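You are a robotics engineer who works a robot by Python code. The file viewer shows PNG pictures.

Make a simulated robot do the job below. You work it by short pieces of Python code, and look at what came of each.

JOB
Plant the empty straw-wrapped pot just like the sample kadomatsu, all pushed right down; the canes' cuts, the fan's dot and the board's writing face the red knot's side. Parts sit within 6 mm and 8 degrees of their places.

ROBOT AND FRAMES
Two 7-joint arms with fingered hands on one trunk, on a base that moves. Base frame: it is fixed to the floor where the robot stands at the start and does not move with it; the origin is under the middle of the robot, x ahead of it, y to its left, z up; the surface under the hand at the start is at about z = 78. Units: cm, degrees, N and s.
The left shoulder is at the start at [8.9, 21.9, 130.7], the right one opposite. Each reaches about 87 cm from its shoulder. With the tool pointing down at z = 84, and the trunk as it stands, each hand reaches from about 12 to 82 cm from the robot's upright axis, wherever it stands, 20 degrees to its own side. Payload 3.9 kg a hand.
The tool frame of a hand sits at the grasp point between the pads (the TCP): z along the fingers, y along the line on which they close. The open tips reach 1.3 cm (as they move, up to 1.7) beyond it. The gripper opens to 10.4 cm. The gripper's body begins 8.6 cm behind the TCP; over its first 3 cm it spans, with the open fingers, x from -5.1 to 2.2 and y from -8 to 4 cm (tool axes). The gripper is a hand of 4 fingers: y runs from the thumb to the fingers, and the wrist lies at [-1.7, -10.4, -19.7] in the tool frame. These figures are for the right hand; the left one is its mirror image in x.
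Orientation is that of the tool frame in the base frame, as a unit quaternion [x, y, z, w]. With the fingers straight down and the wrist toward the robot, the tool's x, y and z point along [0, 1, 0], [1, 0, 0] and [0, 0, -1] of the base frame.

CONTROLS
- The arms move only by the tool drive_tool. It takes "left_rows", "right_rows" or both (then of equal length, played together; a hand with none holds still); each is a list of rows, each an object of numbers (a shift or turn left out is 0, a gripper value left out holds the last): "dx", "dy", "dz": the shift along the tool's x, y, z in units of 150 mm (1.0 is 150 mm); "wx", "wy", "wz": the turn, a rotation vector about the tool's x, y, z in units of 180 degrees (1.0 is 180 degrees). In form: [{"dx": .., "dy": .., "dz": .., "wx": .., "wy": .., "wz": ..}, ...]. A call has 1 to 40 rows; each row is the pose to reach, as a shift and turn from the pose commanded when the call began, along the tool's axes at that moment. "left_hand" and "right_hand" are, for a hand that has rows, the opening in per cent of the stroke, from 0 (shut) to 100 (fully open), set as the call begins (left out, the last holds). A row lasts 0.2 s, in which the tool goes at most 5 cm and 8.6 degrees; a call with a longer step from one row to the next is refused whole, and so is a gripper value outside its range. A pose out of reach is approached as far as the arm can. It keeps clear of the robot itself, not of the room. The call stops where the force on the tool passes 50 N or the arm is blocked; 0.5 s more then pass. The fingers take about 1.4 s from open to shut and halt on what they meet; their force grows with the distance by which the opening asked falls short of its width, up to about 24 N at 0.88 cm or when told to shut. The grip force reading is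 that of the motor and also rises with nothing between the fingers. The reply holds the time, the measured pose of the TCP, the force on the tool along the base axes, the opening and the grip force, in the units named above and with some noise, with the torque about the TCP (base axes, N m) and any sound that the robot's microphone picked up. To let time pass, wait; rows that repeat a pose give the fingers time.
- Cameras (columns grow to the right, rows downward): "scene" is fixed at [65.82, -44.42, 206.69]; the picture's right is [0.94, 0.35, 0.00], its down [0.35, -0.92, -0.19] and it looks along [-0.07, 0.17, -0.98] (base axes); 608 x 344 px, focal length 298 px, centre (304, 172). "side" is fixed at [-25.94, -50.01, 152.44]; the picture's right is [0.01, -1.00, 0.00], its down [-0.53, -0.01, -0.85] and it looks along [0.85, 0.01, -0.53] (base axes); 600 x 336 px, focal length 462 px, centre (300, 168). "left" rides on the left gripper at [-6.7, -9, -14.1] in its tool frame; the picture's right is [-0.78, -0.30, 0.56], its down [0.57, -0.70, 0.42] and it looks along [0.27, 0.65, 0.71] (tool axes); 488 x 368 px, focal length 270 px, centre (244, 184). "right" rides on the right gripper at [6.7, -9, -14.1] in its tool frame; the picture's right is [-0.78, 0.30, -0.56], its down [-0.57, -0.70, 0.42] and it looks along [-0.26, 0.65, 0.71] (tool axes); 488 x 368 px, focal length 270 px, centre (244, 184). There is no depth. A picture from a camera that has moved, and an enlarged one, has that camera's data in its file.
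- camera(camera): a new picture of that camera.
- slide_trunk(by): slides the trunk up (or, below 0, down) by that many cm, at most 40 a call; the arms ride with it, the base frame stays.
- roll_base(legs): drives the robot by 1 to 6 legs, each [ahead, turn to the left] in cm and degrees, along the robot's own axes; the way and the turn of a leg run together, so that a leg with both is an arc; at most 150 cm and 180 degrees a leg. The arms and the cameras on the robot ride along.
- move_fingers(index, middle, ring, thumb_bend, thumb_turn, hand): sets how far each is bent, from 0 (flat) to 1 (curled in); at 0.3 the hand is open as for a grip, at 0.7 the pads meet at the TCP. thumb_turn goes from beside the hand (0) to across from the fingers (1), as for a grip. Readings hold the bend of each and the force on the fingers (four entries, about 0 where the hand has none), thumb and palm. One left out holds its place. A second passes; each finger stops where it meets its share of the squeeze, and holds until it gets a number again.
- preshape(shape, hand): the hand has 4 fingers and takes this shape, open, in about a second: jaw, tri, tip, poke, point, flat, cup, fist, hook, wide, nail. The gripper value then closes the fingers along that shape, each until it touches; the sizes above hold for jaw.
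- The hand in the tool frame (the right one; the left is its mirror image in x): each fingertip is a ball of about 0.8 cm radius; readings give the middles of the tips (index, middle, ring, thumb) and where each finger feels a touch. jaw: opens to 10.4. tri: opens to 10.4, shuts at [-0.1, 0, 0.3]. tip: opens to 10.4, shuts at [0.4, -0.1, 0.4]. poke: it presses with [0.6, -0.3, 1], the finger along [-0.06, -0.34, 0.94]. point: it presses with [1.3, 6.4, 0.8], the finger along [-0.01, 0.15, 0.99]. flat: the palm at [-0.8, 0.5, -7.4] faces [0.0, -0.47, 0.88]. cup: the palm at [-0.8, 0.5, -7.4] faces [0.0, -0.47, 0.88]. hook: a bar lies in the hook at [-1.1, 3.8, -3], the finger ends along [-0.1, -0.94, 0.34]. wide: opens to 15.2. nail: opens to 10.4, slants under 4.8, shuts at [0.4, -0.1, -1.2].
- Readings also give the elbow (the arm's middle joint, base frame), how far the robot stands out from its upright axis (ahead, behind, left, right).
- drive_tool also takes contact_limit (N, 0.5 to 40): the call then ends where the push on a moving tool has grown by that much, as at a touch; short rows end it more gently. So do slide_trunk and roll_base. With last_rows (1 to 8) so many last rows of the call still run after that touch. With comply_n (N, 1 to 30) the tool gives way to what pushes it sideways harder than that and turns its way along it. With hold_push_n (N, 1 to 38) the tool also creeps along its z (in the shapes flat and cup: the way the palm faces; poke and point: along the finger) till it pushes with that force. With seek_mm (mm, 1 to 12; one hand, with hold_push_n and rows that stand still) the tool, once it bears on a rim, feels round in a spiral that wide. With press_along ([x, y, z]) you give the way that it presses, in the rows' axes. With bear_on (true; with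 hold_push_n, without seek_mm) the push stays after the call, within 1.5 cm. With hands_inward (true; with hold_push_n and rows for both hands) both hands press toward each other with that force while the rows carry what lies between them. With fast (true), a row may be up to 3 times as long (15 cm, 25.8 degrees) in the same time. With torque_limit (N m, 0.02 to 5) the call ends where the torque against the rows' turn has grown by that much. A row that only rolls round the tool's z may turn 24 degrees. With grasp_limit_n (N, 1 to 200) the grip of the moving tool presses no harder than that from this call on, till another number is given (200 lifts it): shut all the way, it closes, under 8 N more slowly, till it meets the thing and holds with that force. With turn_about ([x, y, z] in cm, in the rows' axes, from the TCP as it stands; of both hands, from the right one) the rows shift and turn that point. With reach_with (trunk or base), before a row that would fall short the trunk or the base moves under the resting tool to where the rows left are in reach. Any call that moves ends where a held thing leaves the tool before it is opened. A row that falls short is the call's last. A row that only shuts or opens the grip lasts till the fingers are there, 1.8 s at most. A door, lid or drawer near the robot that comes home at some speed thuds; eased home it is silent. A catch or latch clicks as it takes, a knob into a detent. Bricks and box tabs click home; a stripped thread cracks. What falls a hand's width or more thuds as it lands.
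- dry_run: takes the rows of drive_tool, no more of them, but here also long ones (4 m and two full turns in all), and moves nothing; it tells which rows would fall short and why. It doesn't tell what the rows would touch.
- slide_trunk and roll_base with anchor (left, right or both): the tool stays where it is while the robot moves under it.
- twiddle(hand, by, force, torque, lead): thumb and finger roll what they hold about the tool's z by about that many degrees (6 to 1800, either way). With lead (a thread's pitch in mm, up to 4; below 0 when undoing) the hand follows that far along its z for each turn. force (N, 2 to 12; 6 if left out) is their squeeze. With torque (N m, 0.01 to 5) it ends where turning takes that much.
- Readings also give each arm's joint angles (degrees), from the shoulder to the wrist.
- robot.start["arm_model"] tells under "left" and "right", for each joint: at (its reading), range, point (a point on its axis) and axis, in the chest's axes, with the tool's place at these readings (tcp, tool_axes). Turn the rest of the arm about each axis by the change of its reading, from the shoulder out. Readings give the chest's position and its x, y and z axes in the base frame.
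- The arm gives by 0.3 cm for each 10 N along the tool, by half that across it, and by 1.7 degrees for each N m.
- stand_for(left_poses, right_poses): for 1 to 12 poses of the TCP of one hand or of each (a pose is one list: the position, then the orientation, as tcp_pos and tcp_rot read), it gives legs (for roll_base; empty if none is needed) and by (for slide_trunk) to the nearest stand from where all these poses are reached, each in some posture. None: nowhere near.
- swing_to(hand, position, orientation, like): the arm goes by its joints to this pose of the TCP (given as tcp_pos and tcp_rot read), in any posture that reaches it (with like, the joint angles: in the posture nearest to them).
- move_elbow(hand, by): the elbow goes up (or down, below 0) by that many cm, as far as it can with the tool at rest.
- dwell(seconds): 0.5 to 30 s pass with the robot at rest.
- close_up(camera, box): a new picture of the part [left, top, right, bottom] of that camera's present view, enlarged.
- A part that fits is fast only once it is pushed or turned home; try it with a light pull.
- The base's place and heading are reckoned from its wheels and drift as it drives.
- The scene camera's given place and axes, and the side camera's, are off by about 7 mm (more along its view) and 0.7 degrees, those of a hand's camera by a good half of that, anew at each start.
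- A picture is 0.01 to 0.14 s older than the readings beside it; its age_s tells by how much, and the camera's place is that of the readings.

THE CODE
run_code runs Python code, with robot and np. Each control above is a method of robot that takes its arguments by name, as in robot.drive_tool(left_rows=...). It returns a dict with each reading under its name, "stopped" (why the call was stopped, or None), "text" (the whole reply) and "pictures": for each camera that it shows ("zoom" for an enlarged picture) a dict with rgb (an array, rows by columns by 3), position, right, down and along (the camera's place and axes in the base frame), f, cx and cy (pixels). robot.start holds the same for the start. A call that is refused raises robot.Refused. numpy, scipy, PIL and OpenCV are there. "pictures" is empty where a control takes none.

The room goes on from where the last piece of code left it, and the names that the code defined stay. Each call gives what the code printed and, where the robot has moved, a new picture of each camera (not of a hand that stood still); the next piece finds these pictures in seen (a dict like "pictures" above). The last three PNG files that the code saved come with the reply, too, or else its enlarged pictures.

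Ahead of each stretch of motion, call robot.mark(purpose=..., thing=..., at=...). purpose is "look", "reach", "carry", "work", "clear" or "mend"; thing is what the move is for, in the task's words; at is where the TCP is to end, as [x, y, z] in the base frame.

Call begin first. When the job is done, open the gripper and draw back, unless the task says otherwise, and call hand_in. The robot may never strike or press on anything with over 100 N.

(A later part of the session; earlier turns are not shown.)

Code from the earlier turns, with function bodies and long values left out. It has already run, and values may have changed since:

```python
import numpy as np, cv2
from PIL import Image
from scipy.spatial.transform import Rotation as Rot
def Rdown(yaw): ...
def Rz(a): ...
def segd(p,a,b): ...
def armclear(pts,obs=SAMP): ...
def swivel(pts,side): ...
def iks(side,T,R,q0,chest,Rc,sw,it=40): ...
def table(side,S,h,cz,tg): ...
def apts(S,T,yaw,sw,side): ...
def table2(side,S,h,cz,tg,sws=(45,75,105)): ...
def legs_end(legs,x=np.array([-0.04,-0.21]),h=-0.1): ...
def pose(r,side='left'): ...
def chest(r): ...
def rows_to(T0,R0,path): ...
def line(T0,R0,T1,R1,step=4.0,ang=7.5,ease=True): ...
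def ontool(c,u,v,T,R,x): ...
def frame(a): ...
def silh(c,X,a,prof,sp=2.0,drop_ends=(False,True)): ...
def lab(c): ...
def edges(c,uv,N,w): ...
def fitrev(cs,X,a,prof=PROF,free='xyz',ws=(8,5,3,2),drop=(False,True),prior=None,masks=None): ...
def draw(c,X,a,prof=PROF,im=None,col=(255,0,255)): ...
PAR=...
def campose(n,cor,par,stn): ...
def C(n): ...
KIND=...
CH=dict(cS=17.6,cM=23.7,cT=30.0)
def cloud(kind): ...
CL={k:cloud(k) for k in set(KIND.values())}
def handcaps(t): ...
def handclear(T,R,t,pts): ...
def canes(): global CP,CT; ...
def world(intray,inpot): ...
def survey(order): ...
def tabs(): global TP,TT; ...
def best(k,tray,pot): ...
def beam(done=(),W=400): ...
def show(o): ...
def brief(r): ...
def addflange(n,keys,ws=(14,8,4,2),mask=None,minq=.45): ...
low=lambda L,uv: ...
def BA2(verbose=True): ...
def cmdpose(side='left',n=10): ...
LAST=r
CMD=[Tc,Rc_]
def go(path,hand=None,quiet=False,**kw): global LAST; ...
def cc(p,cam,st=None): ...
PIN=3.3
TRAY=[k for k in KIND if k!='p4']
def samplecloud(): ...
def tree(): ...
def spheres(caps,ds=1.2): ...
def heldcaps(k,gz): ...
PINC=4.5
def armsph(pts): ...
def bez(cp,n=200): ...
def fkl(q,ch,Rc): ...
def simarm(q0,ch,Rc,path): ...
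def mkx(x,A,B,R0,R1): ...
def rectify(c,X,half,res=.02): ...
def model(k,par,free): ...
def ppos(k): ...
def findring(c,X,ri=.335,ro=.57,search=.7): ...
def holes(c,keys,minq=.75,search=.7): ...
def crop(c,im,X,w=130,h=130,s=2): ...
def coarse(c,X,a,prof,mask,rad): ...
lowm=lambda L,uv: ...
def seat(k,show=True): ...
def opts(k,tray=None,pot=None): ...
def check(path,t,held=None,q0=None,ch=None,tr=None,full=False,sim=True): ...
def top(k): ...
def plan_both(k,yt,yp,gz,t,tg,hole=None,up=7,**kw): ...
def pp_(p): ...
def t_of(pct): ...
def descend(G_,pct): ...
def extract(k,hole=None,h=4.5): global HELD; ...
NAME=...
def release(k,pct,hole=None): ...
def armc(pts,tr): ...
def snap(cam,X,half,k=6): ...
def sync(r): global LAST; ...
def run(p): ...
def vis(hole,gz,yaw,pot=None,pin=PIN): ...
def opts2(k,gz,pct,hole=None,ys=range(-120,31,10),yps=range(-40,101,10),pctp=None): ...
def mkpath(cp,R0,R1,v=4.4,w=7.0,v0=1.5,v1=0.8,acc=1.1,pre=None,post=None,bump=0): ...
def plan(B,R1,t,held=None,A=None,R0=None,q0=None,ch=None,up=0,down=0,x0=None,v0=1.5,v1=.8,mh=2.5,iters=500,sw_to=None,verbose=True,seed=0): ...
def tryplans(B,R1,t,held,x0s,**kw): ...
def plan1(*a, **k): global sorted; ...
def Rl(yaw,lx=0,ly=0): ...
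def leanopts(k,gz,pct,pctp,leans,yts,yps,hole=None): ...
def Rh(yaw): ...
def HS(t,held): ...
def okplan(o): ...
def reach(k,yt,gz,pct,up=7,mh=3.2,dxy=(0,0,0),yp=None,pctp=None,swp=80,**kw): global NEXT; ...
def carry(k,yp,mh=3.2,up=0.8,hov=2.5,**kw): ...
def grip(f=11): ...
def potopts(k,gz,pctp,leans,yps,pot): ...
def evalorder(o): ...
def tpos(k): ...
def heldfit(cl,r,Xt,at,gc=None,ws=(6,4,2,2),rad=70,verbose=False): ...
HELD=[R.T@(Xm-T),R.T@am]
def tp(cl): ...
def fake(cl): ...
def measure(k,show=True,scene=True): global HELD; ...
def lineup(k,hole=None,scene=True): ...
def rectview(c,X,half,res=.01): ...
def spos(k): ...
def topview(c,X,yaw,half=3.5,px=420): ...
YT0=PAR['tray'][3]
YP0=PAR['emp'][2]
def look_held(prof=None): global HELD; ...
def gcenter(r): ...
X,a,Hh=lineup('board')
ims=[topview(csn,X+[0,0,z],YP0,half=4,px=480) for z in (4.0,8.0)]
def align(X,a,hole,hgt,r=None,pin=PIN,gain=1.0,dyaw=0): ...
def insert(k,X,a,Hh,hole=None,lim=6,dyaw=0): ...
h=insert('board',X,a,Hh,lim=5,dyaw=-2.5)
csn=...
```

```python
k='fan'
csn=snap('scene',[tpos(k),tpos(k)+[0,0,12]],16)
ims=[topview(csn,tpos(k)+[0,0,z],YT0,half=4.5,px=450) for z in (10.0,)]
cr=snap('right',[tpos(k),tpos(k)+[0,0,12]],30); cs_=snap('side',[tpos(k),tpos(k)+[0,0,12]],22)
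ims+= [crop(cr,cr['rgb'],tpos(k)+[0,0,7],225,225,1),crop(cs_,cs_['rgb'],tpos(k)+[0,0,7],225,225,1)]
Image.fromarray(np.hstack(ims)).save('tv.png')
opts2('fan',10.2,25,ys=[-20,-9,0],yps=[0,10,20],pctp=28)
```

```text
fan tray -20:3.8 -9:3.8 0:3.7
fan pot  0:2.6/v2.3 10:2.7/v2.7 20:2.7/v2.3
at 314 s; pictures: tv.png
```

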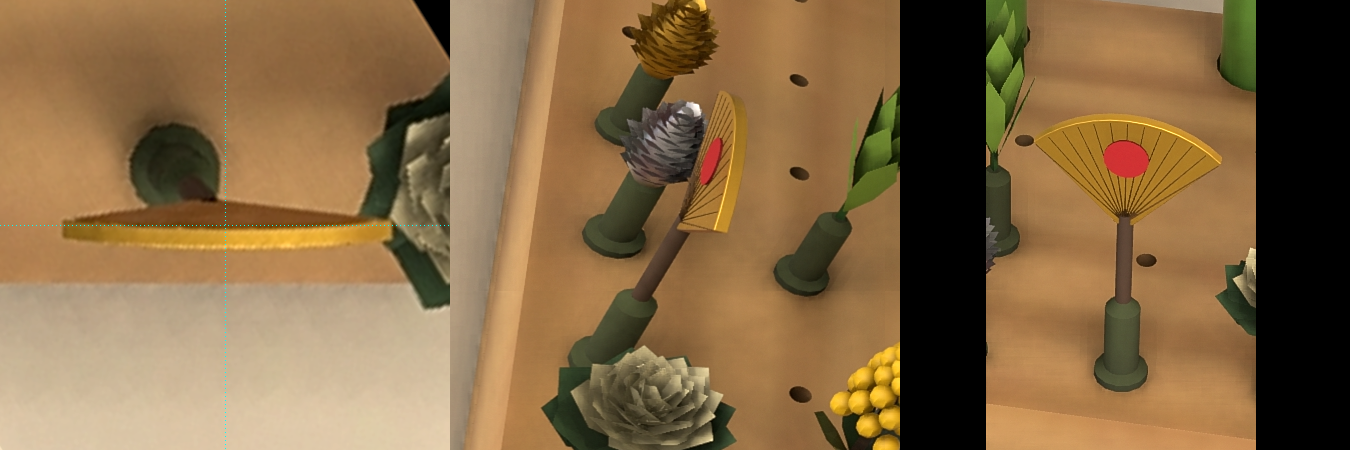

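```python
FLAT=True; LEAN=(0,0)
G_=reach('fan',YT0,10.2,25,up=4,dxy=-.15*Rdown(YT0)[:,0],sw_to=42,yp=YP0,pctp=25,swp=78)
descend(G_,25); grip(8); extract('fan')
```

```text
plan cost 39.1 n=31 hand 0.8 viol 0.0 arm 5.9 err 0.00 sw 33 sv 0.42 dq 11 margins [ 11.  25.  59.   8. 112.  10.  57.] q [ 27.   2. -88.  74.  -8. -87. 115.] x [ 12.  14.  90.   9. 137. 106. -37. 130. -12.]
(68,26,95) (68,26,98) (68,25,102) (70,24,106) (72,21,110) (74,19,113) (76,16,115) (78,13,118) (79,9,120) (81,6,121) (82,2,123) (83,-3,124) (83,-7,124) (84,-11,125) (83,-16,125) (82,-20,124) (81,-24,124) (80,-28,123) (78,-32,122) (75,-35,120) (73,-38,119) (70,-41,117) (67,-44,115) (64,-46,113) (61,-48,111) (58,-50,108) (55,-52,105) (53,-53,103) (52,-53,100) (51,-53,99) (51,-53,97)
plan cost 41.2 n=32 hand 0.6 viol 0.0 arm 6.2 err 0.00 sw 69 sv 0.25 dq 9 margins [ 15.  26.  60.   6. 111.  10.  59.] q [-41.  31.  30.  88.  50. -34.  -1.] x [ 20.  22.  92. -40. 134. 105.  16. 121. -12.]
(51,-53,95) (51,-53,98) (51,-53,102) (53,-52,106) (55,-51,110) (58,-49,113) (61,-47,115) (64,-45,117) (67,-42,119) (70,-39,120) (72,-36,122) (75,-33,123) (77,-29,123) (79,-26,124) (81,-22,124) (83,-18,125) (84,-14,125) (85,-9,125) (86,-5,125) (87,-1,124) (86,4,124) (86,8,123) (85,12,122) (83,16,121) (81,19,119) (79,22,117) (77,25,115) (75,26,111) (74,27,108) (73,27,106) (73,27,104) (73,27,103)
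t320.2 stop: None | tcp [ 50.89 -53.22  97.4 ] yaw -9.1 z [ 0.  0. -1.] F [-0.4, 0.3, -0.7] M [-0.01, 0.01, -0.01] gap 2.91 grip 0.0 [0.1, 0.1, 0.1, 0.1, 0.0, 0.1]
    q [24.1, 3.0, -82.9, 81.9, -11.4, -93.1, 109.0] elbow [50.07, -17.17, 121.32] sw 28 clear 12.2 chest z 148.0
     ["left joints allow a turn about the tool's z of: [200.0, -10.0]"]
t322.4 stop: None | tcp [ 50.96 -53.32  92.95] yaw -9.1 z [ 0.  0. -1.] F [-0.5, 0.3, 1.3] M [0.01, 0.0, 0.03] gap 2.8 grip 0.0 [0.0, 0.0, 0.0, 0.1, 0.0, 0.1]
    q [24.1, 1.2, -85.4, 73.0, -11.1, -86.7, 112.8] elbow [49.41, -17.4, 121.84] sw 29 clear 12.9 chest z 147.9
     ["left joints allow a turn about the tool's z of: [190.0, -10.0]"]
t324.8 stop: None | tcp [ 50.96 -53.32  92.97] yaw -9.1 z [ 0.  0. -1.] F [0.5, -0.4, -0.3] M [0.0, -0.02, -0.02] gap 0.18 grip 7.6 [3.9, 2.8, 0.0, 0.1, 6.7, 0.1]
    q [24.1, 1.2, -85.4, 73.1, -11.1, -86.7, 112.8] elbow [49.46, -17.37, 121.63] sw 29 clear 12.9 chest z 147.9
     ["left joints allow a turn about the tool's z of: [190.0, -10.0]"]
  tips [[-0.71, 0.48, 0.35], [1.18, 0.49, 0.3], [3.04, -0.61, -6.17], [-0.02, -1.12, 0.26]] touch [[-0.75, -0.17, 0.35], [1.05, -0.13, 0.36], None, [-0.04, -0.57, 0.21]] (array([ 0.15, -0.32,  0.3 ]), 0)
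  held0 [ 0.2  -0.05 10.12]
t327.0 stop: None | tcp [ 50.95 -53.55  97.7 ] yaw -9.1 z [ 0.  0. -1.] F [0.2, -0.6, 0.1] M [-0.02, 0.04, 0.0] gap 0.18 grip 8.4 [4.1, 2.7, 0.0, 0.1, 6.7, 0.0]
    q [24.1, 3.1, -82.5, 82.3, -11.6, -93.4, 108.6] elbow [50.23, -17.21, 121.48] sw 28 clear 12.2 chest z 147.9
     ["left joints allow a turn about the tool's z of: [210.0, -10.0]"]
  left-cam tool [ 0.38 -0.75 10.13] [-0.    0.03 -1.  ] 0.70 gc [ 0.15 -0.32  0.3 ]
at 327 s; pictures: scene, left, side, held.png
```

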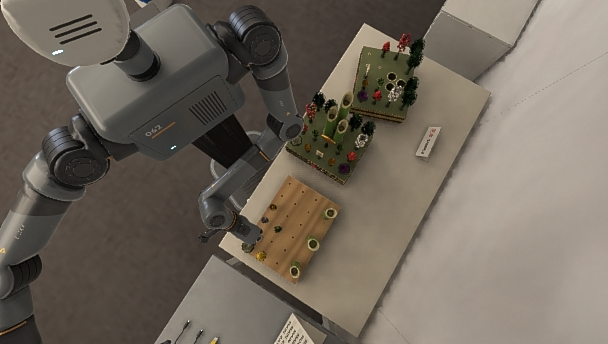

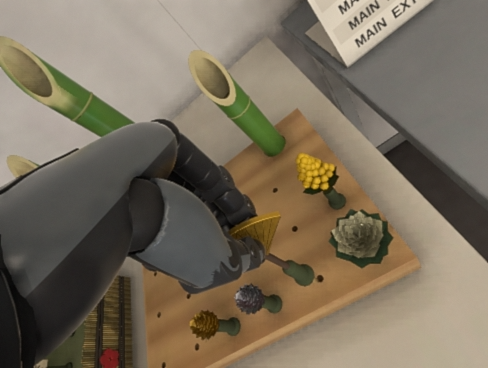

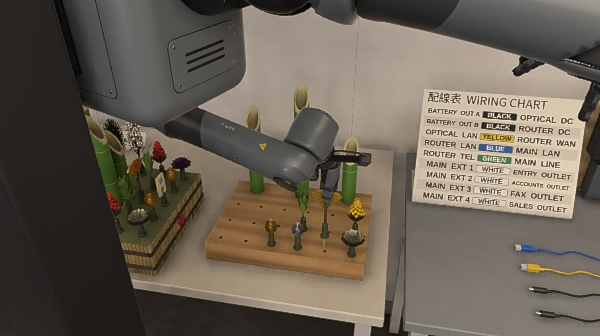

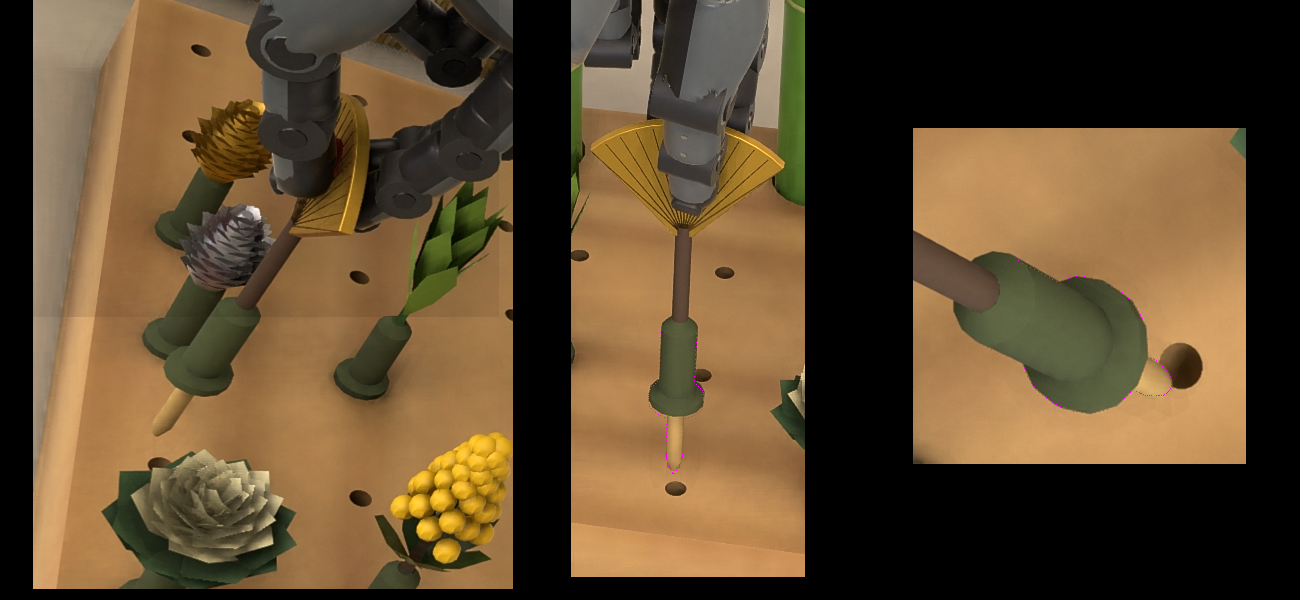

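```python
def carry(k,yp,mh=3.2,up=0.8,hov=2.5,pre=0.,**kw):
    gz=round(float(HELD[0][2]),1); pin=PINC if k in CH else PIN
    R1=Rh(yp); R1=Rot.from_rotvec(pre*np.cross(R1@HELD[1],[0,0,1.])).as_matrix()@R1; B=ppos(k)-R1@HELD[0]
    p,o=plan(B,R1,round(LAST['left_finger_gap']/2+.95,1),(k,gz),up=up,down=pin+hov,mh=mh,v0=1.2,x0=NEXT,**kw); pp_(p)
    assert okplan(o),'plan poor'
    run(p)
carry('fan',YP0-1.5,sw_to=78,pre=1.)
X,a,Hh=lineup('fan')
csn=snap('scene',[X,X+[0,0,12]],16)
Image.fromarray(topview(csn,X+[0,0,10],YP0,half=4.5,px=540)).save('tv.png')
```

```text
plan cost 40.1 n=30 hand 0.3 viol 0.0 arm 5.0 err 0.00 sw 68 sv 0.24 dq 10 margins [ 15.  27.  65.   4. 110.  10.  65.] q [-41.  31.  31.  88.  52. -33.  -4.] x [ 16.  23.  87. -41. 134. 104.  19. 118. -10.]
(51,-53,99) (52,-53,102) (53,-52,106) (55,-51,109) (58,-49,112) (61,-46,114) (64,-44,116) (67,-41,118) (69,-38,119) (72,-34,120) (74,-31,121) (77,-27,122) (79,-23,123) (80,-19,123) (82,-15,123) (83,-11,123) (84,-7,123) (85,-2,123) (85,2,123) (85,7,123) (85,11,122) (83,15,121) (82,19,119) (80,22,118) (77,25,115) (75,26,111) (74,27,108) (74,27,106) (73,27,104) (73,27,102)
t333.4 stop: None | tcp [ 73.19  26.86 102.49] yaw 8.8 z [ 0.02  0.   -1.  ] F [0.2, -0.6, -0.6] M [0.02, 0.0, 0.01] gap 0.16 grip 8.1 [3.8, 2.4, 0.0, 0.0, 6.3, 0.1]
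    q [-45.1, 30.1, 36.5, 98.1, 51.1, -40.2, -1.0] elbow [30.97, 12.81, 130.35] sw 67 clear 19.2 chest z 147.9
     ["left joints allow a turn about the tool's z of: [170.0, -200.0]"]
  tool [ 0.12 -1.08 10.13] tilt [2.7 1.8] q 0.85 tip-hole [-0.66 -0.54  2.67] hole-model [ 0.25 -0.06  0.  ] 0.89 gc [ 0.15 -0.31  0.33] dT [ 0.24 -0.11  0.16]
t334.4 stop: None | tcp [ 73.36  26.96 101.  ] yaw 8.8 z [ 0.07  0.03 -1.  ] F [0.3, -0.2, -0.2] M [-0.01, 0.02, -0.03] gap 0.16 grip 7.9 [3.9, 2.4, 0.0, 0.1, 6.2, 0.0]
    q [-43.9, 27.9, 35.3, 96.3, 48.7, -35.3, -2.8] elbow [30.71, 12.02, 129.62] sw 66 clear 18.4 chest z 147.9
     ["left joints allow a turn about the tool's z of: [170.0, -200.0]"]
  tool [ 0.11 -1.08 10.13] tilt [-0.   0.3] q 0.87 tip-hole [0.15 0.03 0.97] hole-model [ 0.15 -0.07  0.  ] 0.96 gc [ 0.15 -0.31  0.33] dT [ 0.15 -0.01 -0.03]
  scene-left [-0.13  0.05  0.  ] [0.875]
at 334 s; pictures: scene, left, side, crop.png, tv.png
```

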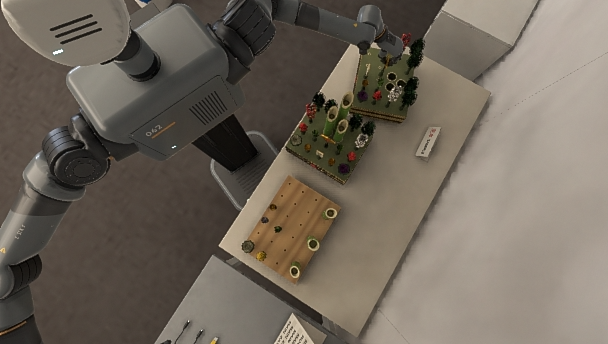

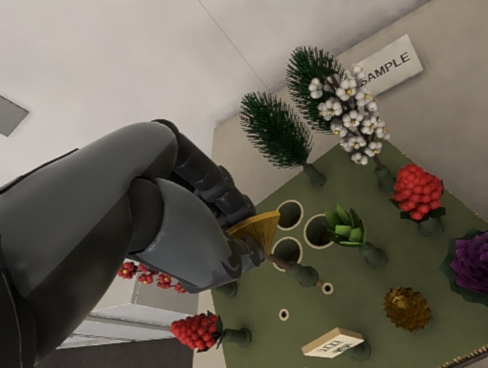

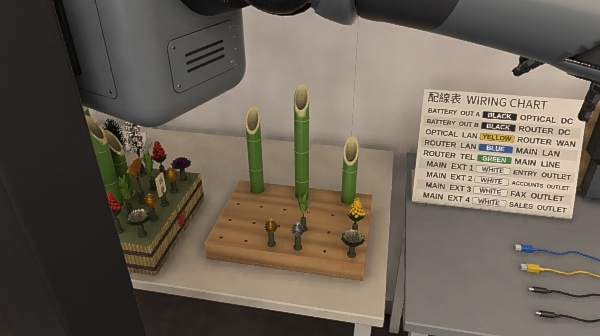

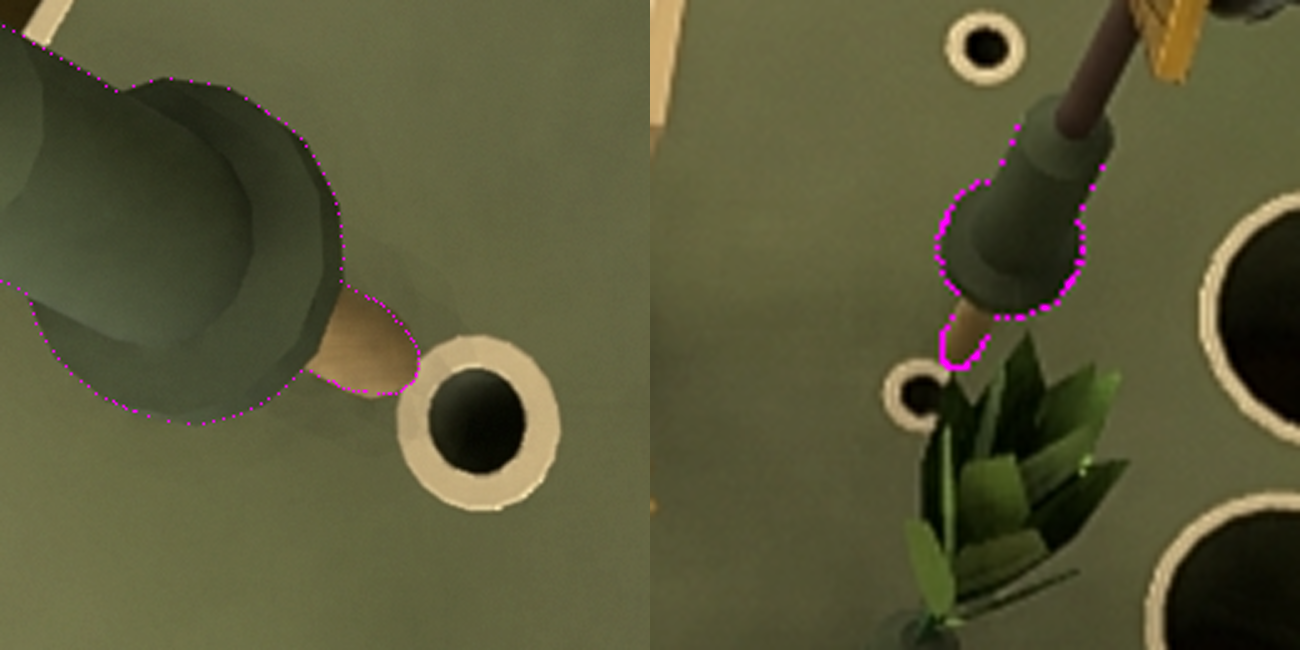

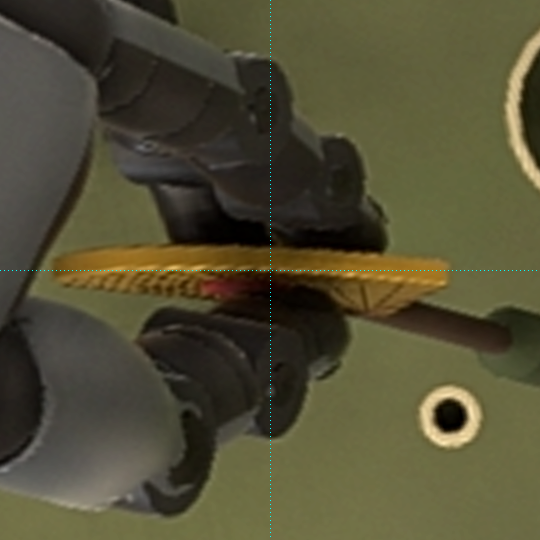

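```python
h=insert('fan',X,a,Hh,lim=5)
if h<.3:
    release('fan',26)
    csn=snap('scene',[ppos('fan'),ppos('fan')+[0,0,12]],16)
    Image.fromarray(topview(csn,ppos('fan')+[0,0,10],YP0,half=4.5,px=540)).save('tv.png')
```

```text
cmd [73.17 27.01 96.56] 0.13
t337.4 stop: stopped in row 11 (left hand): the force on the tool changed by as much as was asked; the commanded pose now lies on the row's line, as far along as the tool got | tcp [73.3  26.86 96.61] yaw 8.8 z [ 0.07  0.03 -1.  ] F [-0.2, -0.2, 0.9] M [0.01, -0.01, 0.04] gap 0.14 grip 8.4 [4.2, 2.6, 0.0, 0.0, 6.8, 0.0]
    q [-40.3, 27.5, 32.3, 89.0, 49.3, -30.6, -6.3] elbow [32.14, 11.27, 128.34] sw 65 clear 17.4 chest z 147.9
     ["left joints allow a turn about the tool's z of: [100.0, -190.0]", "stopped in row 11 (left hand): the force on the tool changed by as much as was asked; the commanded pose now lies on the row's line, as far along as the tool got"]
  flange height by arm -0.10
t339.1 stop: None | tcp [73.3  26.92 96.51] yaw 8.8 z [ 0.07  0.03 -1.  ] F [0.8, -0.3, 0.1] M [-0.01, 0.0, -0.03] gap 2.62 grip 0.0 [0.1, 0.0, 0.1, 0.1, 0.1, 0.0]
    q [-40.2, 27.5, 32.2, 88.8, 49.4, -30.5, -6.4] elbow [32.41, 11.56, 128.34] sw 65 clear 17.4 chest z 147.9
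     ["left joints allow a turn about the tool's z of: [100.0, -190.0]"]
  seat fan height -0.02 q 0.65 xy-fit [ 0.2  -0.09]
at 339 s; pictures: scene, left, side, seat.png, tv.png
```

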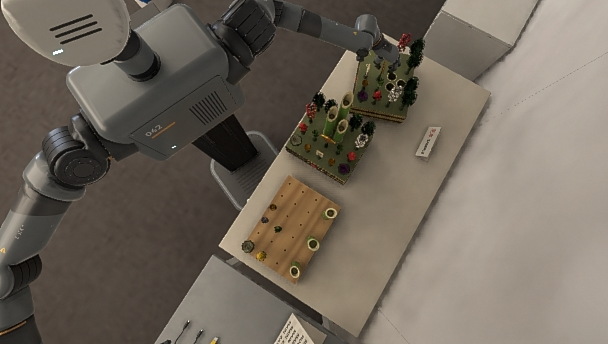

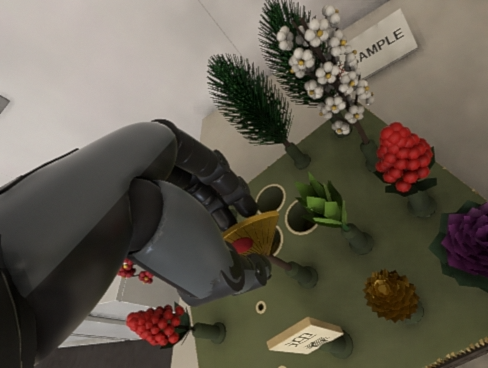

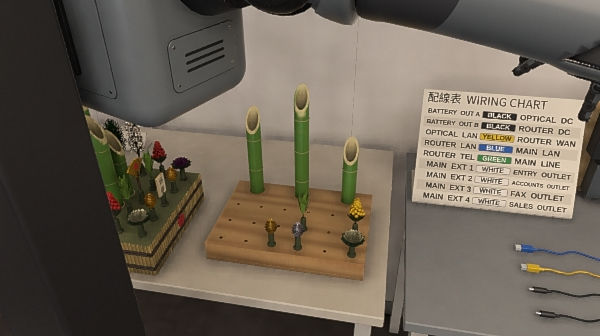

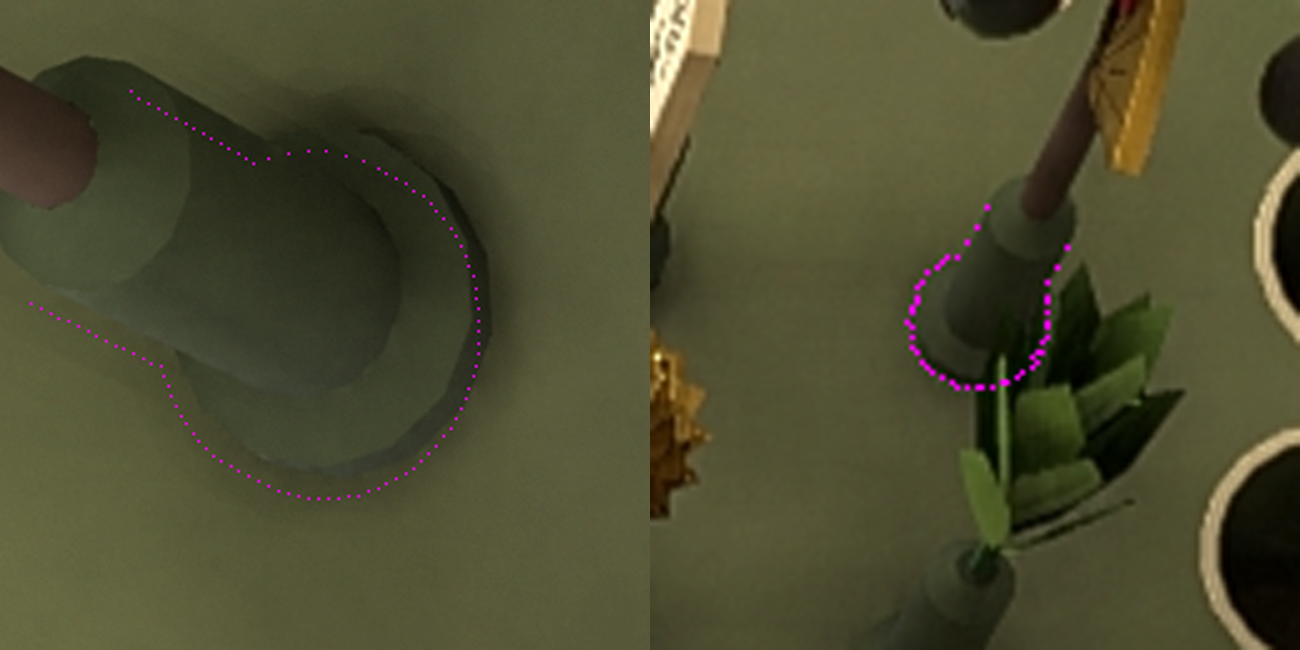

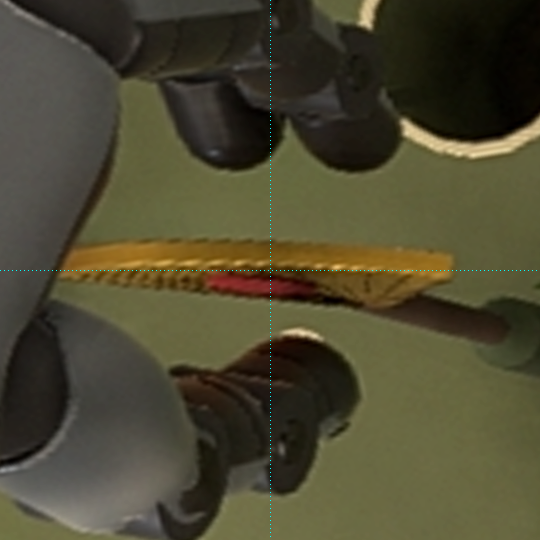

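```python
FLAT=False
opts2('wc',5.1,61,ys=range(-130,41,10),yps=range(-60,131,10),pctp=57)
print(tpos('wc'),ppos('wc'),CL[KIND['wc']].min(0),CL[KIND['wc']].max(0))
k='wc'
cr=snap('right',[tpos(k),tpos(k)+[0,0,7]],30); cs_=snap('side',[tpos(k),tpos(k)+[0,0,7]],22);csn=snap('scene',[tpos(k),tpos(k)+[0,0,7]],16)
Image.fromarray(np.hstack([topview(csn,tpos(k)+[0,0,5],YT0,half=4.5,px=450),crop(cr,cr['rgb'],tpos(k)+[0,0,4],225,225,1),crop(cs_,cs_['rgb'],tpos(k)+[0,0,4],225,225,1)])).save('tv.png')
```

```text
wc tray -130:1.8 -120:1.4 -110:1.2 -100:1.1 -90:1.0 -80:0.7 -70:0.2 -60:0.0 -50:0.2 -40:-0.4 -30:-0.8 -20:-0.8 -10:-0.7 0:-0.3 10:-0.4 20:-0.2 30:0.3 40:0.9
wc pot  -60:-0.1/v4.3 -50:-0.5/v4.4 -40:-0.8/v4.6 -30:-0.6/v4.6 -20:-0.8/v4.6 -10:-0.8/v4.6 0:-0.9/v4.3 10:-0.8/v4.2 20:-0.8/v4.0 30:-0.8/v3.8 40:-0.7/v3.8 50:-0.3/v3.7 60:0.4/v3.7 70:1.0/v3.6 80:1.7/v3.5 90:2.4/v3.1 100:3.0/v2.6 110:3.3/v2.1 120:2.7/v1.7 130:2.1/v1.2
[ 49.96 -59.04  82.85] [65.32 37.21 86.53] [-2.59 -2.59  0.  ] [2.59 2.59 6.3 ]
at 339 s; pictures: tv.png
```

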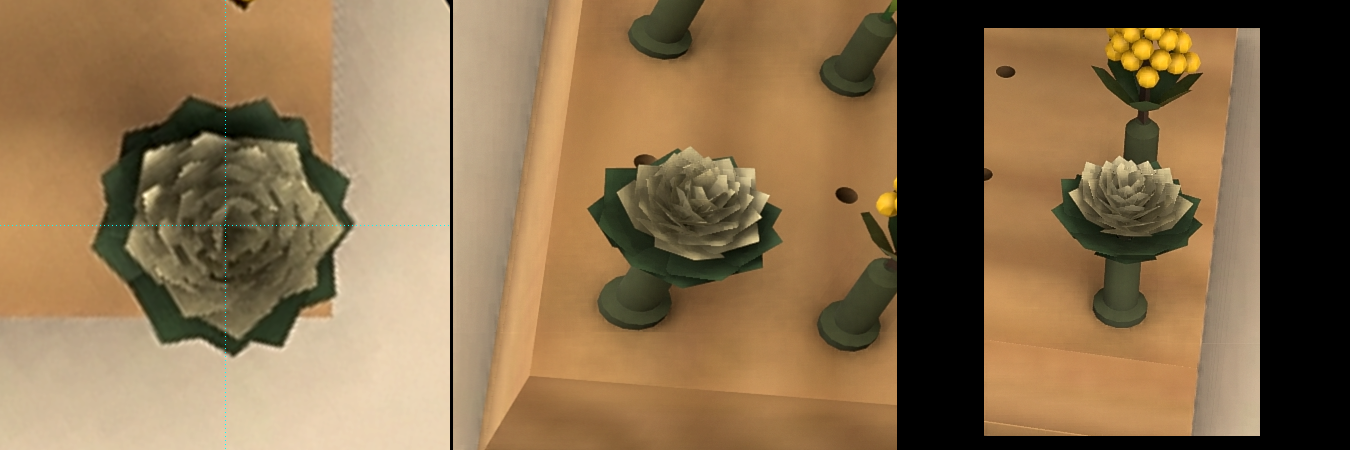

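```python
opts2('wc',4.9,60,ys=range(-110,-79,5),yps=range(70,101,5),pctp=56)
G_=tpos('wc')+[0,0,4.9]
p,o=plan(G_,Rh(-92),round(t_of(60),1),up=4,down=top('wc')-4.9+2.9,mh=3.2,sw_to=45); pp_(p)
TRAY.remove('wc')
try:
    p2,o2=plan(ppos('wc')+[0,0,4.9],Rh(85),round(t_of(50),1),('wc',4.9),A=G_,R0=Rh(-92),q0=o['q'],up=PIN+2,down=PIN+2.5,mh=3.2,sw_to=80); pp_(p2)
    print(o2['Q'].round()[::2])
finally: TRAY.append('wc')
```

```text
wc tray -110:1.2 -105:1.1 -100:1.1 -95:1.1 -90:1.0 -85:0.8 -80:0.6
wc pot  70:1.0/v3.6 75:1.3/v3.5 80:1.7/v3.5 85:2.0/v3.3 90:2.3/v3.1 95:2.7/v2.8 100:3.0/v2.6
plan cost 39.1 n=30 hand 0.5 viol 0.0 arm 5.5 err 0.00 sw 33 sv 0.29 dq 11 margins [ 14.  27.  71.   9.  97.  51. 153.] q [ 25.   4. -76.  65.  15. -31.  18.] x [  1.  15.  78.  -7. 127. 103. -27. 138. -22.]
(73,27,99) (73,26,102) (74,23,104) (75,20,107) (76,16,109) (76,13,111) (77,9,114) (78,5,116) (79,1,117) (79,-3,119) (80,-7,120) (80,-11,121) (80,-16,122) (79,-20,122) (78,-24,122) (77,-28,122) (75,-32,121) (73,-36,119) (71,-40,118) (68,-43,116) (66,-46,114) (63,-48,112) (61,-51,109) (58,-53,106) (55,-55,103) (53,-57,100) (51,-58,98) (50,-59,95) (50,-59,93) (50,-59,92)
plan cost 40.7 n=36 hand 1.0 viol 0.0 arm 4.8 err 0.00 sw 76 sv 0.38 dq 10 margins [ 12.  29.  72.   8. 139.  42.  71.] q [-36.  37.  16.  69.   9. -50. 101.] x [ 21.  16.  88. -14. 106.  93.  -4. 121. -15.]
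(50,-59,90) (50,-59,93) (50,-58,97) (52,-56,100) (54,-54,103) (57,-51,105) (59,-47,106) (62,-44,107) (64,-40,108) (66,-37,109) (69,-33,110) (70,-30,110) (72,-27,111) (73,-24,111) (75,-21,112) (76,-18,112) (77,-15,113) (78,-12,113) (78,-9,113) (79,-6,113) (79,-3,114) (79,0,114) (79,3,114) (78,7,114) (78,10,114) (77,13,113) (76,17,113) (74,20,112) (73,24,111) (71,28,110) (69,31,108) (67,34,105) (66,36,103) (66,37,100) (65,37,98) (65,37,97)
[[ 25.   6. -75.  71.  15. -35.  18.]
 [ 27.  14. -73.  88.  19. -46.  17.]
 [ 27.  26. -69. 106.  24. -54.  17.]
 [ 22.  39. -62. 119.  25. -56.  20.]
 [ 14.  51. -53. 127.  25. -55.  26.]
 [  3.  61. -43. 132.  23. -54.  35.]
 [ -8.  67. -32. 135.  20. -53.  45.]
 [-19.  70. -20. 136.  19. -53.  55.]
 [-30.  70.  -9. 135.  18. -55.  63.]
 [-38.  67.   1. 134.  17. -59.  69.]
 [-44.  62.   8. 133.  17. -63.  73.]
 [-48.  58.  15. 131.  18. -67.  78.]
 [-51.  53.  20. 128.  18. -70.  83.]
 [-53.  49.  24. 123.  19. -73.  87.]
 [-54.  45.  27. 116.  19. -73.  91.]
 [-53.  41.  28. 106.  19. -70.  94.]
 [-50.  39.  26.  94.  17. -64.  97.]
 [-46.  38.  22.  84.  15. -59.  98.]
 [-42.  38.  20.  78.  12. -55.  99.]
 [-36.  37.  16.  69.   9. -50. 101.]]
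at 339 s; pictures: none, as the robot has not moved
```

```python
NEXT=o2['x']
robot.mark(purpose='reach',thing=NAME['wc']+' in the tray',at=G_.tolist())
run(p); descend(G_,60); grip(10); extract('wc')
```

```text
t345.5 stop: None | tcp [ 49.86 -59.04  91.93] yaw -91.7 z [ 0.  0. -1.] F [-0.3, 0.1, 0.4] M [0.0, 0.03, 0.0] gap 2.54 grip 0.1 [0.0, 0.0, 0.0, 0.1, 0.0, 0.1]
    q [23.7, 7.7, -73.0, 76.1, 14.7, -39.9, 16.9] elbow [51.81, -15.21, 121.31] sw 32 clear 10.4 chest z 147.9
     ["left joints allow a turn about the tool's z of: [70.0, -30.0]"]
t347.8 stop: None | tcp [ 50.   -59.15  87.77] yaw -92.2 z [ 0.  0. -1.] F [0.3, -1.3, -0.1] M [-0.03, -0.03, 0.0] gap 6.44 grip 0.1 [0.1, 0.0, 0.0, 0.1, 0.0, 0.0]
    q [23.7, 3.6, -74.2, 64.8, 15.1, -32.3, 15.2] elbow [50.33, -16.99, 121.77] sw 30 clear 11.9 chest z 147.9
     ["left joints allow a turn about the tool's z of: [30.0, -20.0]"]
t349.8 stop: None | tcp [ 50.03 -59.14  87.79] yaw -92.2 z [ 0.  0. -1.] F [1.1, 0.0, -0.1] M [0.0, 0.01, 0.05] gap 4.42 grip 10.1 [4.5, 4.8, 0.1, 0.0, 8.8, 0.0]
    q [23.7, 3.7, -74.1, 64.9, 15.1, -32.3, 15.2] elbow [50.33, -16.99, 121.77] sw 30 clear 11.9 chest z 147.9
     ["left joints allow a turn about the tool's z of: [30.0, -20.0]"]
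  tips [[-0.87, 2.68, 0.34], [1.1, 2.62, 0.33], [3.03, -0.66, -6.21], [0.06, -3.55, 0.3]] touch [[-0.73, 2.24, 0.38], [0.92, 2.14, 0.37], None, [0.12, -2.87, 0.39]] (array([ 0.02, -0.37,  0.32]), np.float64(3.179104306887645))
  held0 [-0.09 -0.09  4.94]
t352.0 stop: None | tcp [ 50.06 -59.2   92.33] yaw -92.2 z [ 0.  0. -1.] F [-0.4, 0.5, 0.0] M [0.0, -0.02, 0.02] gap 4.3 grip 9.9 [5.1, 4.6, 0.1, 0.0, 9.1, 0.0]
    q [24.0, 7.8, -72.6, 76.7, 15.6, -40.3, 15.8] elbow [52.03, -15.15, 121.71] sw 32 clear 10.4 chest z 147.9
     ["left joints allow a turn about the tool's z of: [70.0, -30.0]"]
  left-cam tool [-0.07 -0.26  4.94] [ 0.02 -0.04 -1.  ] 0.86 gc [ 0.08 -0.36  0.35]
at 352 s; pictures: scene, left, side, held.png
```

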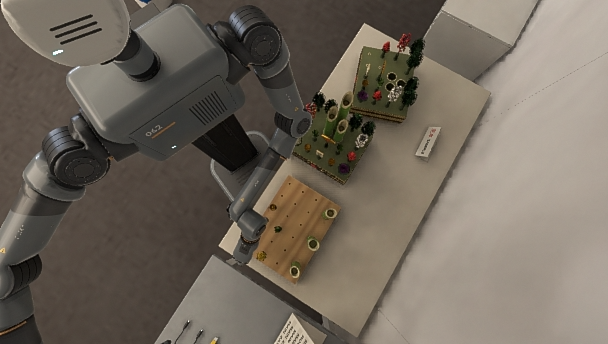

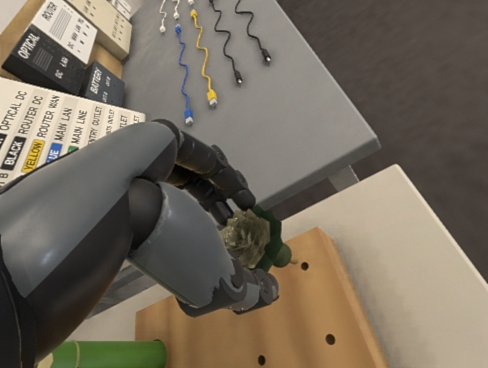

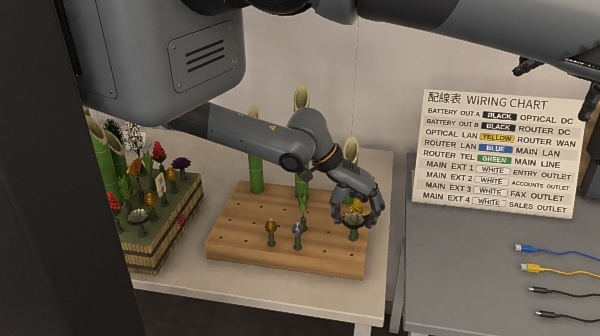

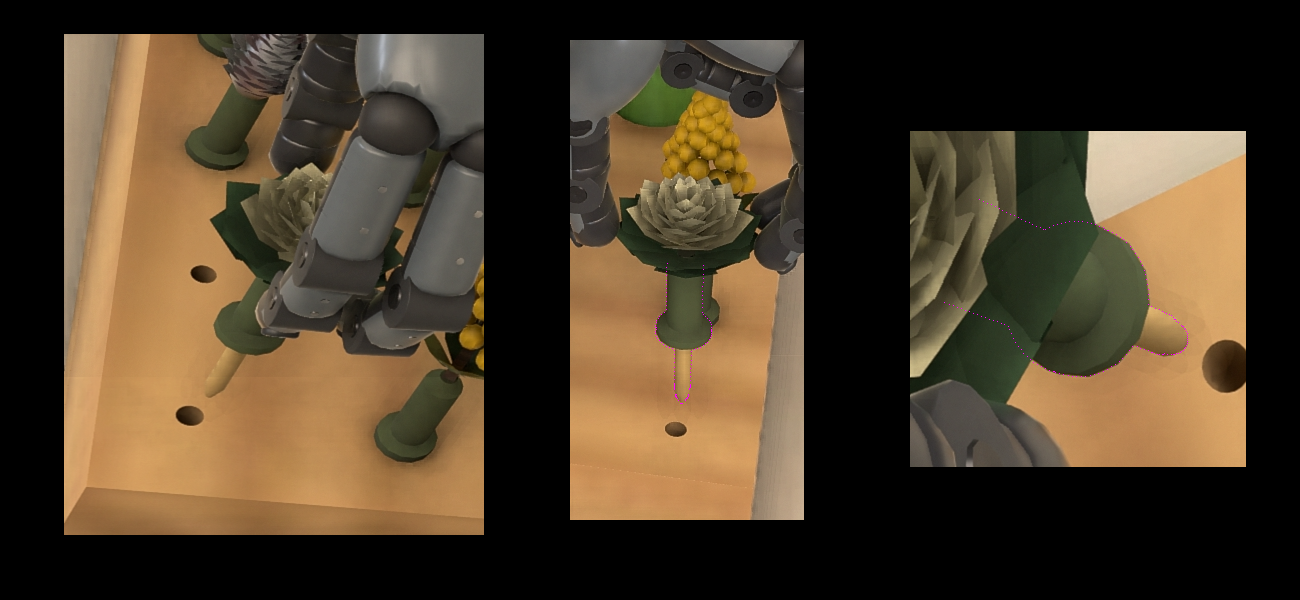

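```python
carry('wc',85,sw_to=80,pre=0.)
X,a,Hh,qq=measure('wc',scene=True)
```

```text
plan cost 40.3 n=35 hand 1.0 viol 0.0 arm 4.7 err 0.00 sw 70 sv 0.38 dq 9 margins [ 15.  32.  75.   8. 138.  40.  76.] q [-35.  34.  21.  68.   7. -51.  96.] x [ 21.  16.  87. -13. 106.  92. -10. 121. -16.]
(50,-59,94) (50,-58,97) (52,-57,100) (54,-54,103) (56,-51,105) (59,-48,106) (61,-44,107) (64,-41,108) (66,-37,109) (68,-34,110) (70,-31,111) (72,-28,111) (73,-24,112) (75,-21,112) (76,-18,112) (77,-15,113) (77,-12,113) (78,-9,113) (78,-6,114) (78,-3,114) (78,-0,114) (78,3,114) (78,6,114) (77,9,114) (76,13,113) (75,16,113) (74,20,112) (72,23,111) (71,27,109) (69,31,108) (67,34,105) (66,36,103) (66,37,100) (65,37,98) (65,37,97)
t359.4 stop: None | tcp [65.23 37.53 97.25] yaw 85.0 z [-0.  0. -1.] F [0.0, -0.2, 0.1] M [0.02, -0.02, 0.0] gap 4.29 grip 9.8 [4.6, 5.0, 0.0, 0.1, 9.2, 0.1]
    q [-41.5, 33.8, 25.9, 81.3, 10.9, -58.7, 92.9] elbow [33.3, 13.54, 130.06] sw 70 clear 18.3 chest z 147.9
     ["left joints allow a turn about the tool's z of: [110.0, -90.0]"]
  tool [-0.13 -0.27  4.95] tilt [-1.6 -1.6] q 0.87 tip-hole [0.07 0.11 2.53] hole-model [ 0.06 -0.    0.  ] 0.98 gc [ 0.08 -0.33  0.34] dT [ 0.01 -0.01  0.06]
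  scene-left [-0.06 -0.01 -0.  ] [0.6746987951807228]
at 359 s; pictures: scene, left, side, crop.png
```

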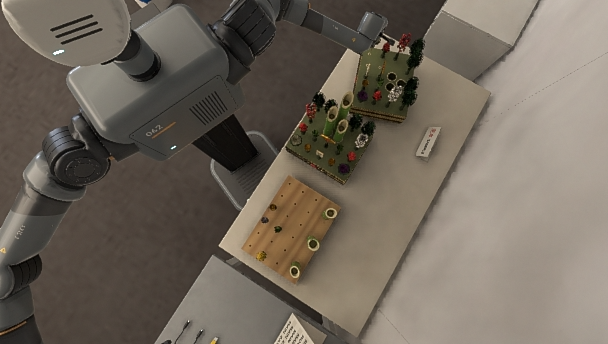

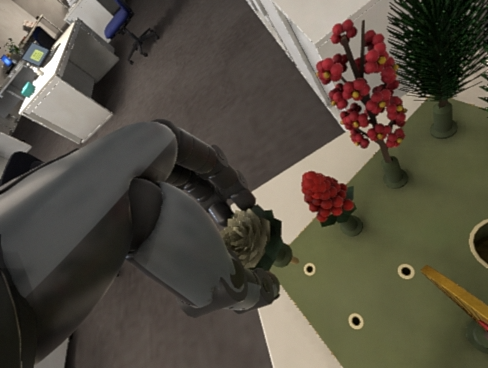

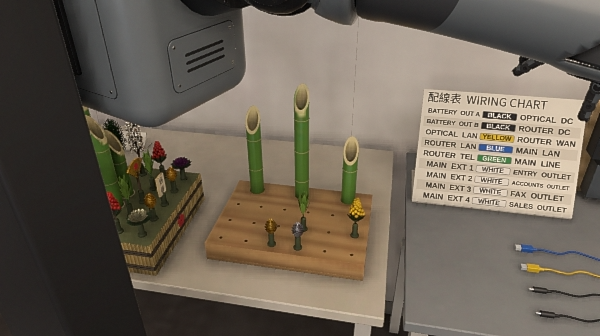

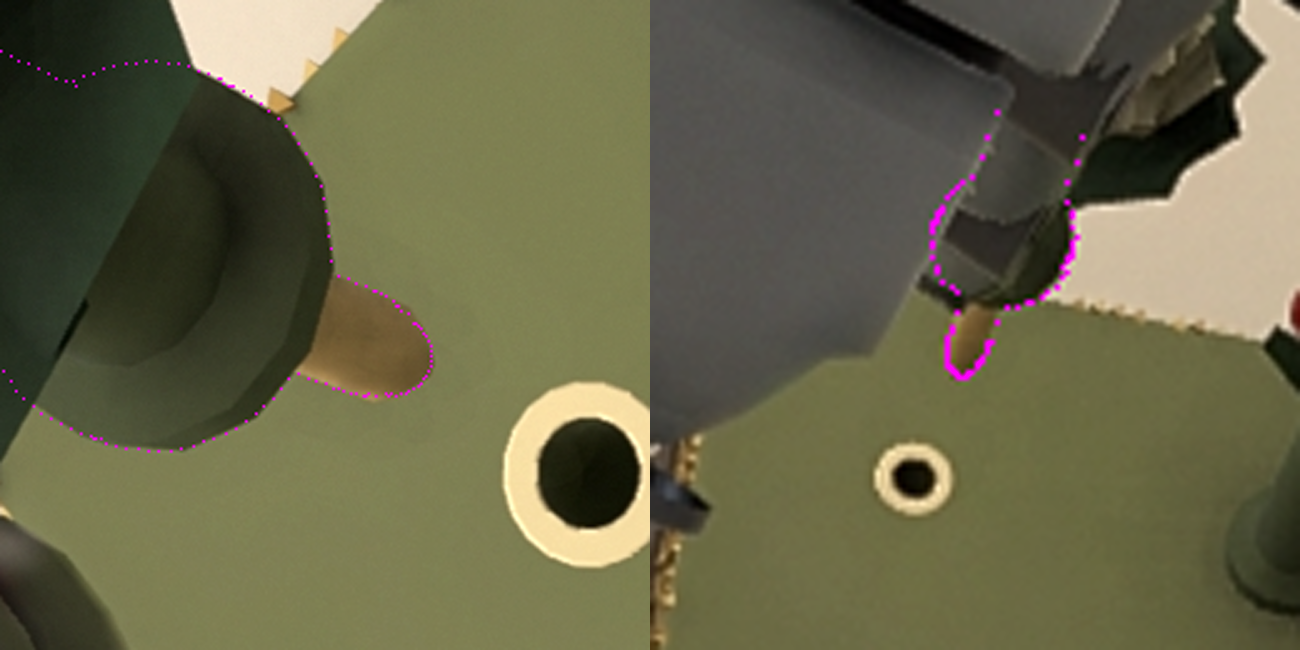

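```python
T1,R1=align(X,a,Hh,1.1); go(line(*CMD,T1,R1,step=1.0,ang=2))
X,a,Hh,qq=measure('wc',scene=True); assert qq>.65
h=insert('wc',X,a,Hh,lim=5)
if h<.3: release('wc',57)
```

```text
t360.2 stop: None | tcp [65.58 37.5  95.83] yaw 85.0 z [-0.03 -0.03 -1.  ] F [0.0, 0.5, -0.5] M [0.0, 0.02, -0.02] gap 4.26 grip 9.4 [4.6, 5.1, 0.1, 0.0, 9.1, 0.1]
    q [-39.0, 34.8, 24.9, 77.3, 12.8, -58.1, 91.1] elbow [34.92, 13.21, 129.62] sw 70 clear 18.0 chest z 147.8
     ["left joints allow a turn about the tool's z of: [100.0, -70.0]"]
  tool [-0.14 -0.28  4.95] tilt [-0.1 -0.1] q 0.80 tip-hole [ 0.16 -0.02  1.03] hole-model [-0.01 -0.    0.  ] 0.91 gc [ 0.08 -0.29  0.35] dT [-0.11  0.11 -0.02]
  scene-left [-0.02 -0.05 -0.  ] [0.6149425287356322]
    cmd [65.3  37.56 91.43] 0.12
t363.2 stop: stopped in row 11 (left hand): the force on the tool changed by as much as was asked; the commanded pose now lies on the row's line, as far along as the tool got | tcp [65.29 37.51 91.51] yaw 85.0 z [-0.03 -0.03 -1.  ] F [0.7, -0.4, 1.6] M [0.0, -0.02, 0.0] gap 4.33 grip 9.6 [4.7, 5.4, 0.0, 0.1, 9.4, 0.0]
    q [-33.5, 33.9, 22.1, 67.1, 9.7, -52.2, 92.2] elbow [36.94, 12.06, 127.72] sw 68 clear 16.5 chest z 147.8
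     ["left joints allow a turn about the tool's z of: [90.0, -60.0]", "stopped in row 11 (left hand): the force on the tool changed by as much as was asked; the commanded pose now lies on the row's line, as far along as the tool got"]
  flange height by arm 0.04
t364.6 stop: None | tcp [65.3  37.66 91.48] yaw 85.0 z [-0.03 -0.03 -1.  ] F [0.3, 0.2, -0.7] M [0.04, 0.01, 0.01] gap 5.9 grip 0.0 [0.0, 0.0, 0.1, 0.1, 0.0, 0.0]
    q [-33.4, 33.9, 22.1, 66.9, 9.7, -52.0, 92.2] elbow [36.94, 12.06, 127.72] sw 68 clear 16.5 chest z 147.8
     ["left joints allow a turn about the tool's z of: [90.0, -60.0]"]
  seat wc height -0.01 q 0.46 xy-fit [-0.02 -0.  ]
at 365 s; pictures: scene, left, side, crop.png, seat.png
```

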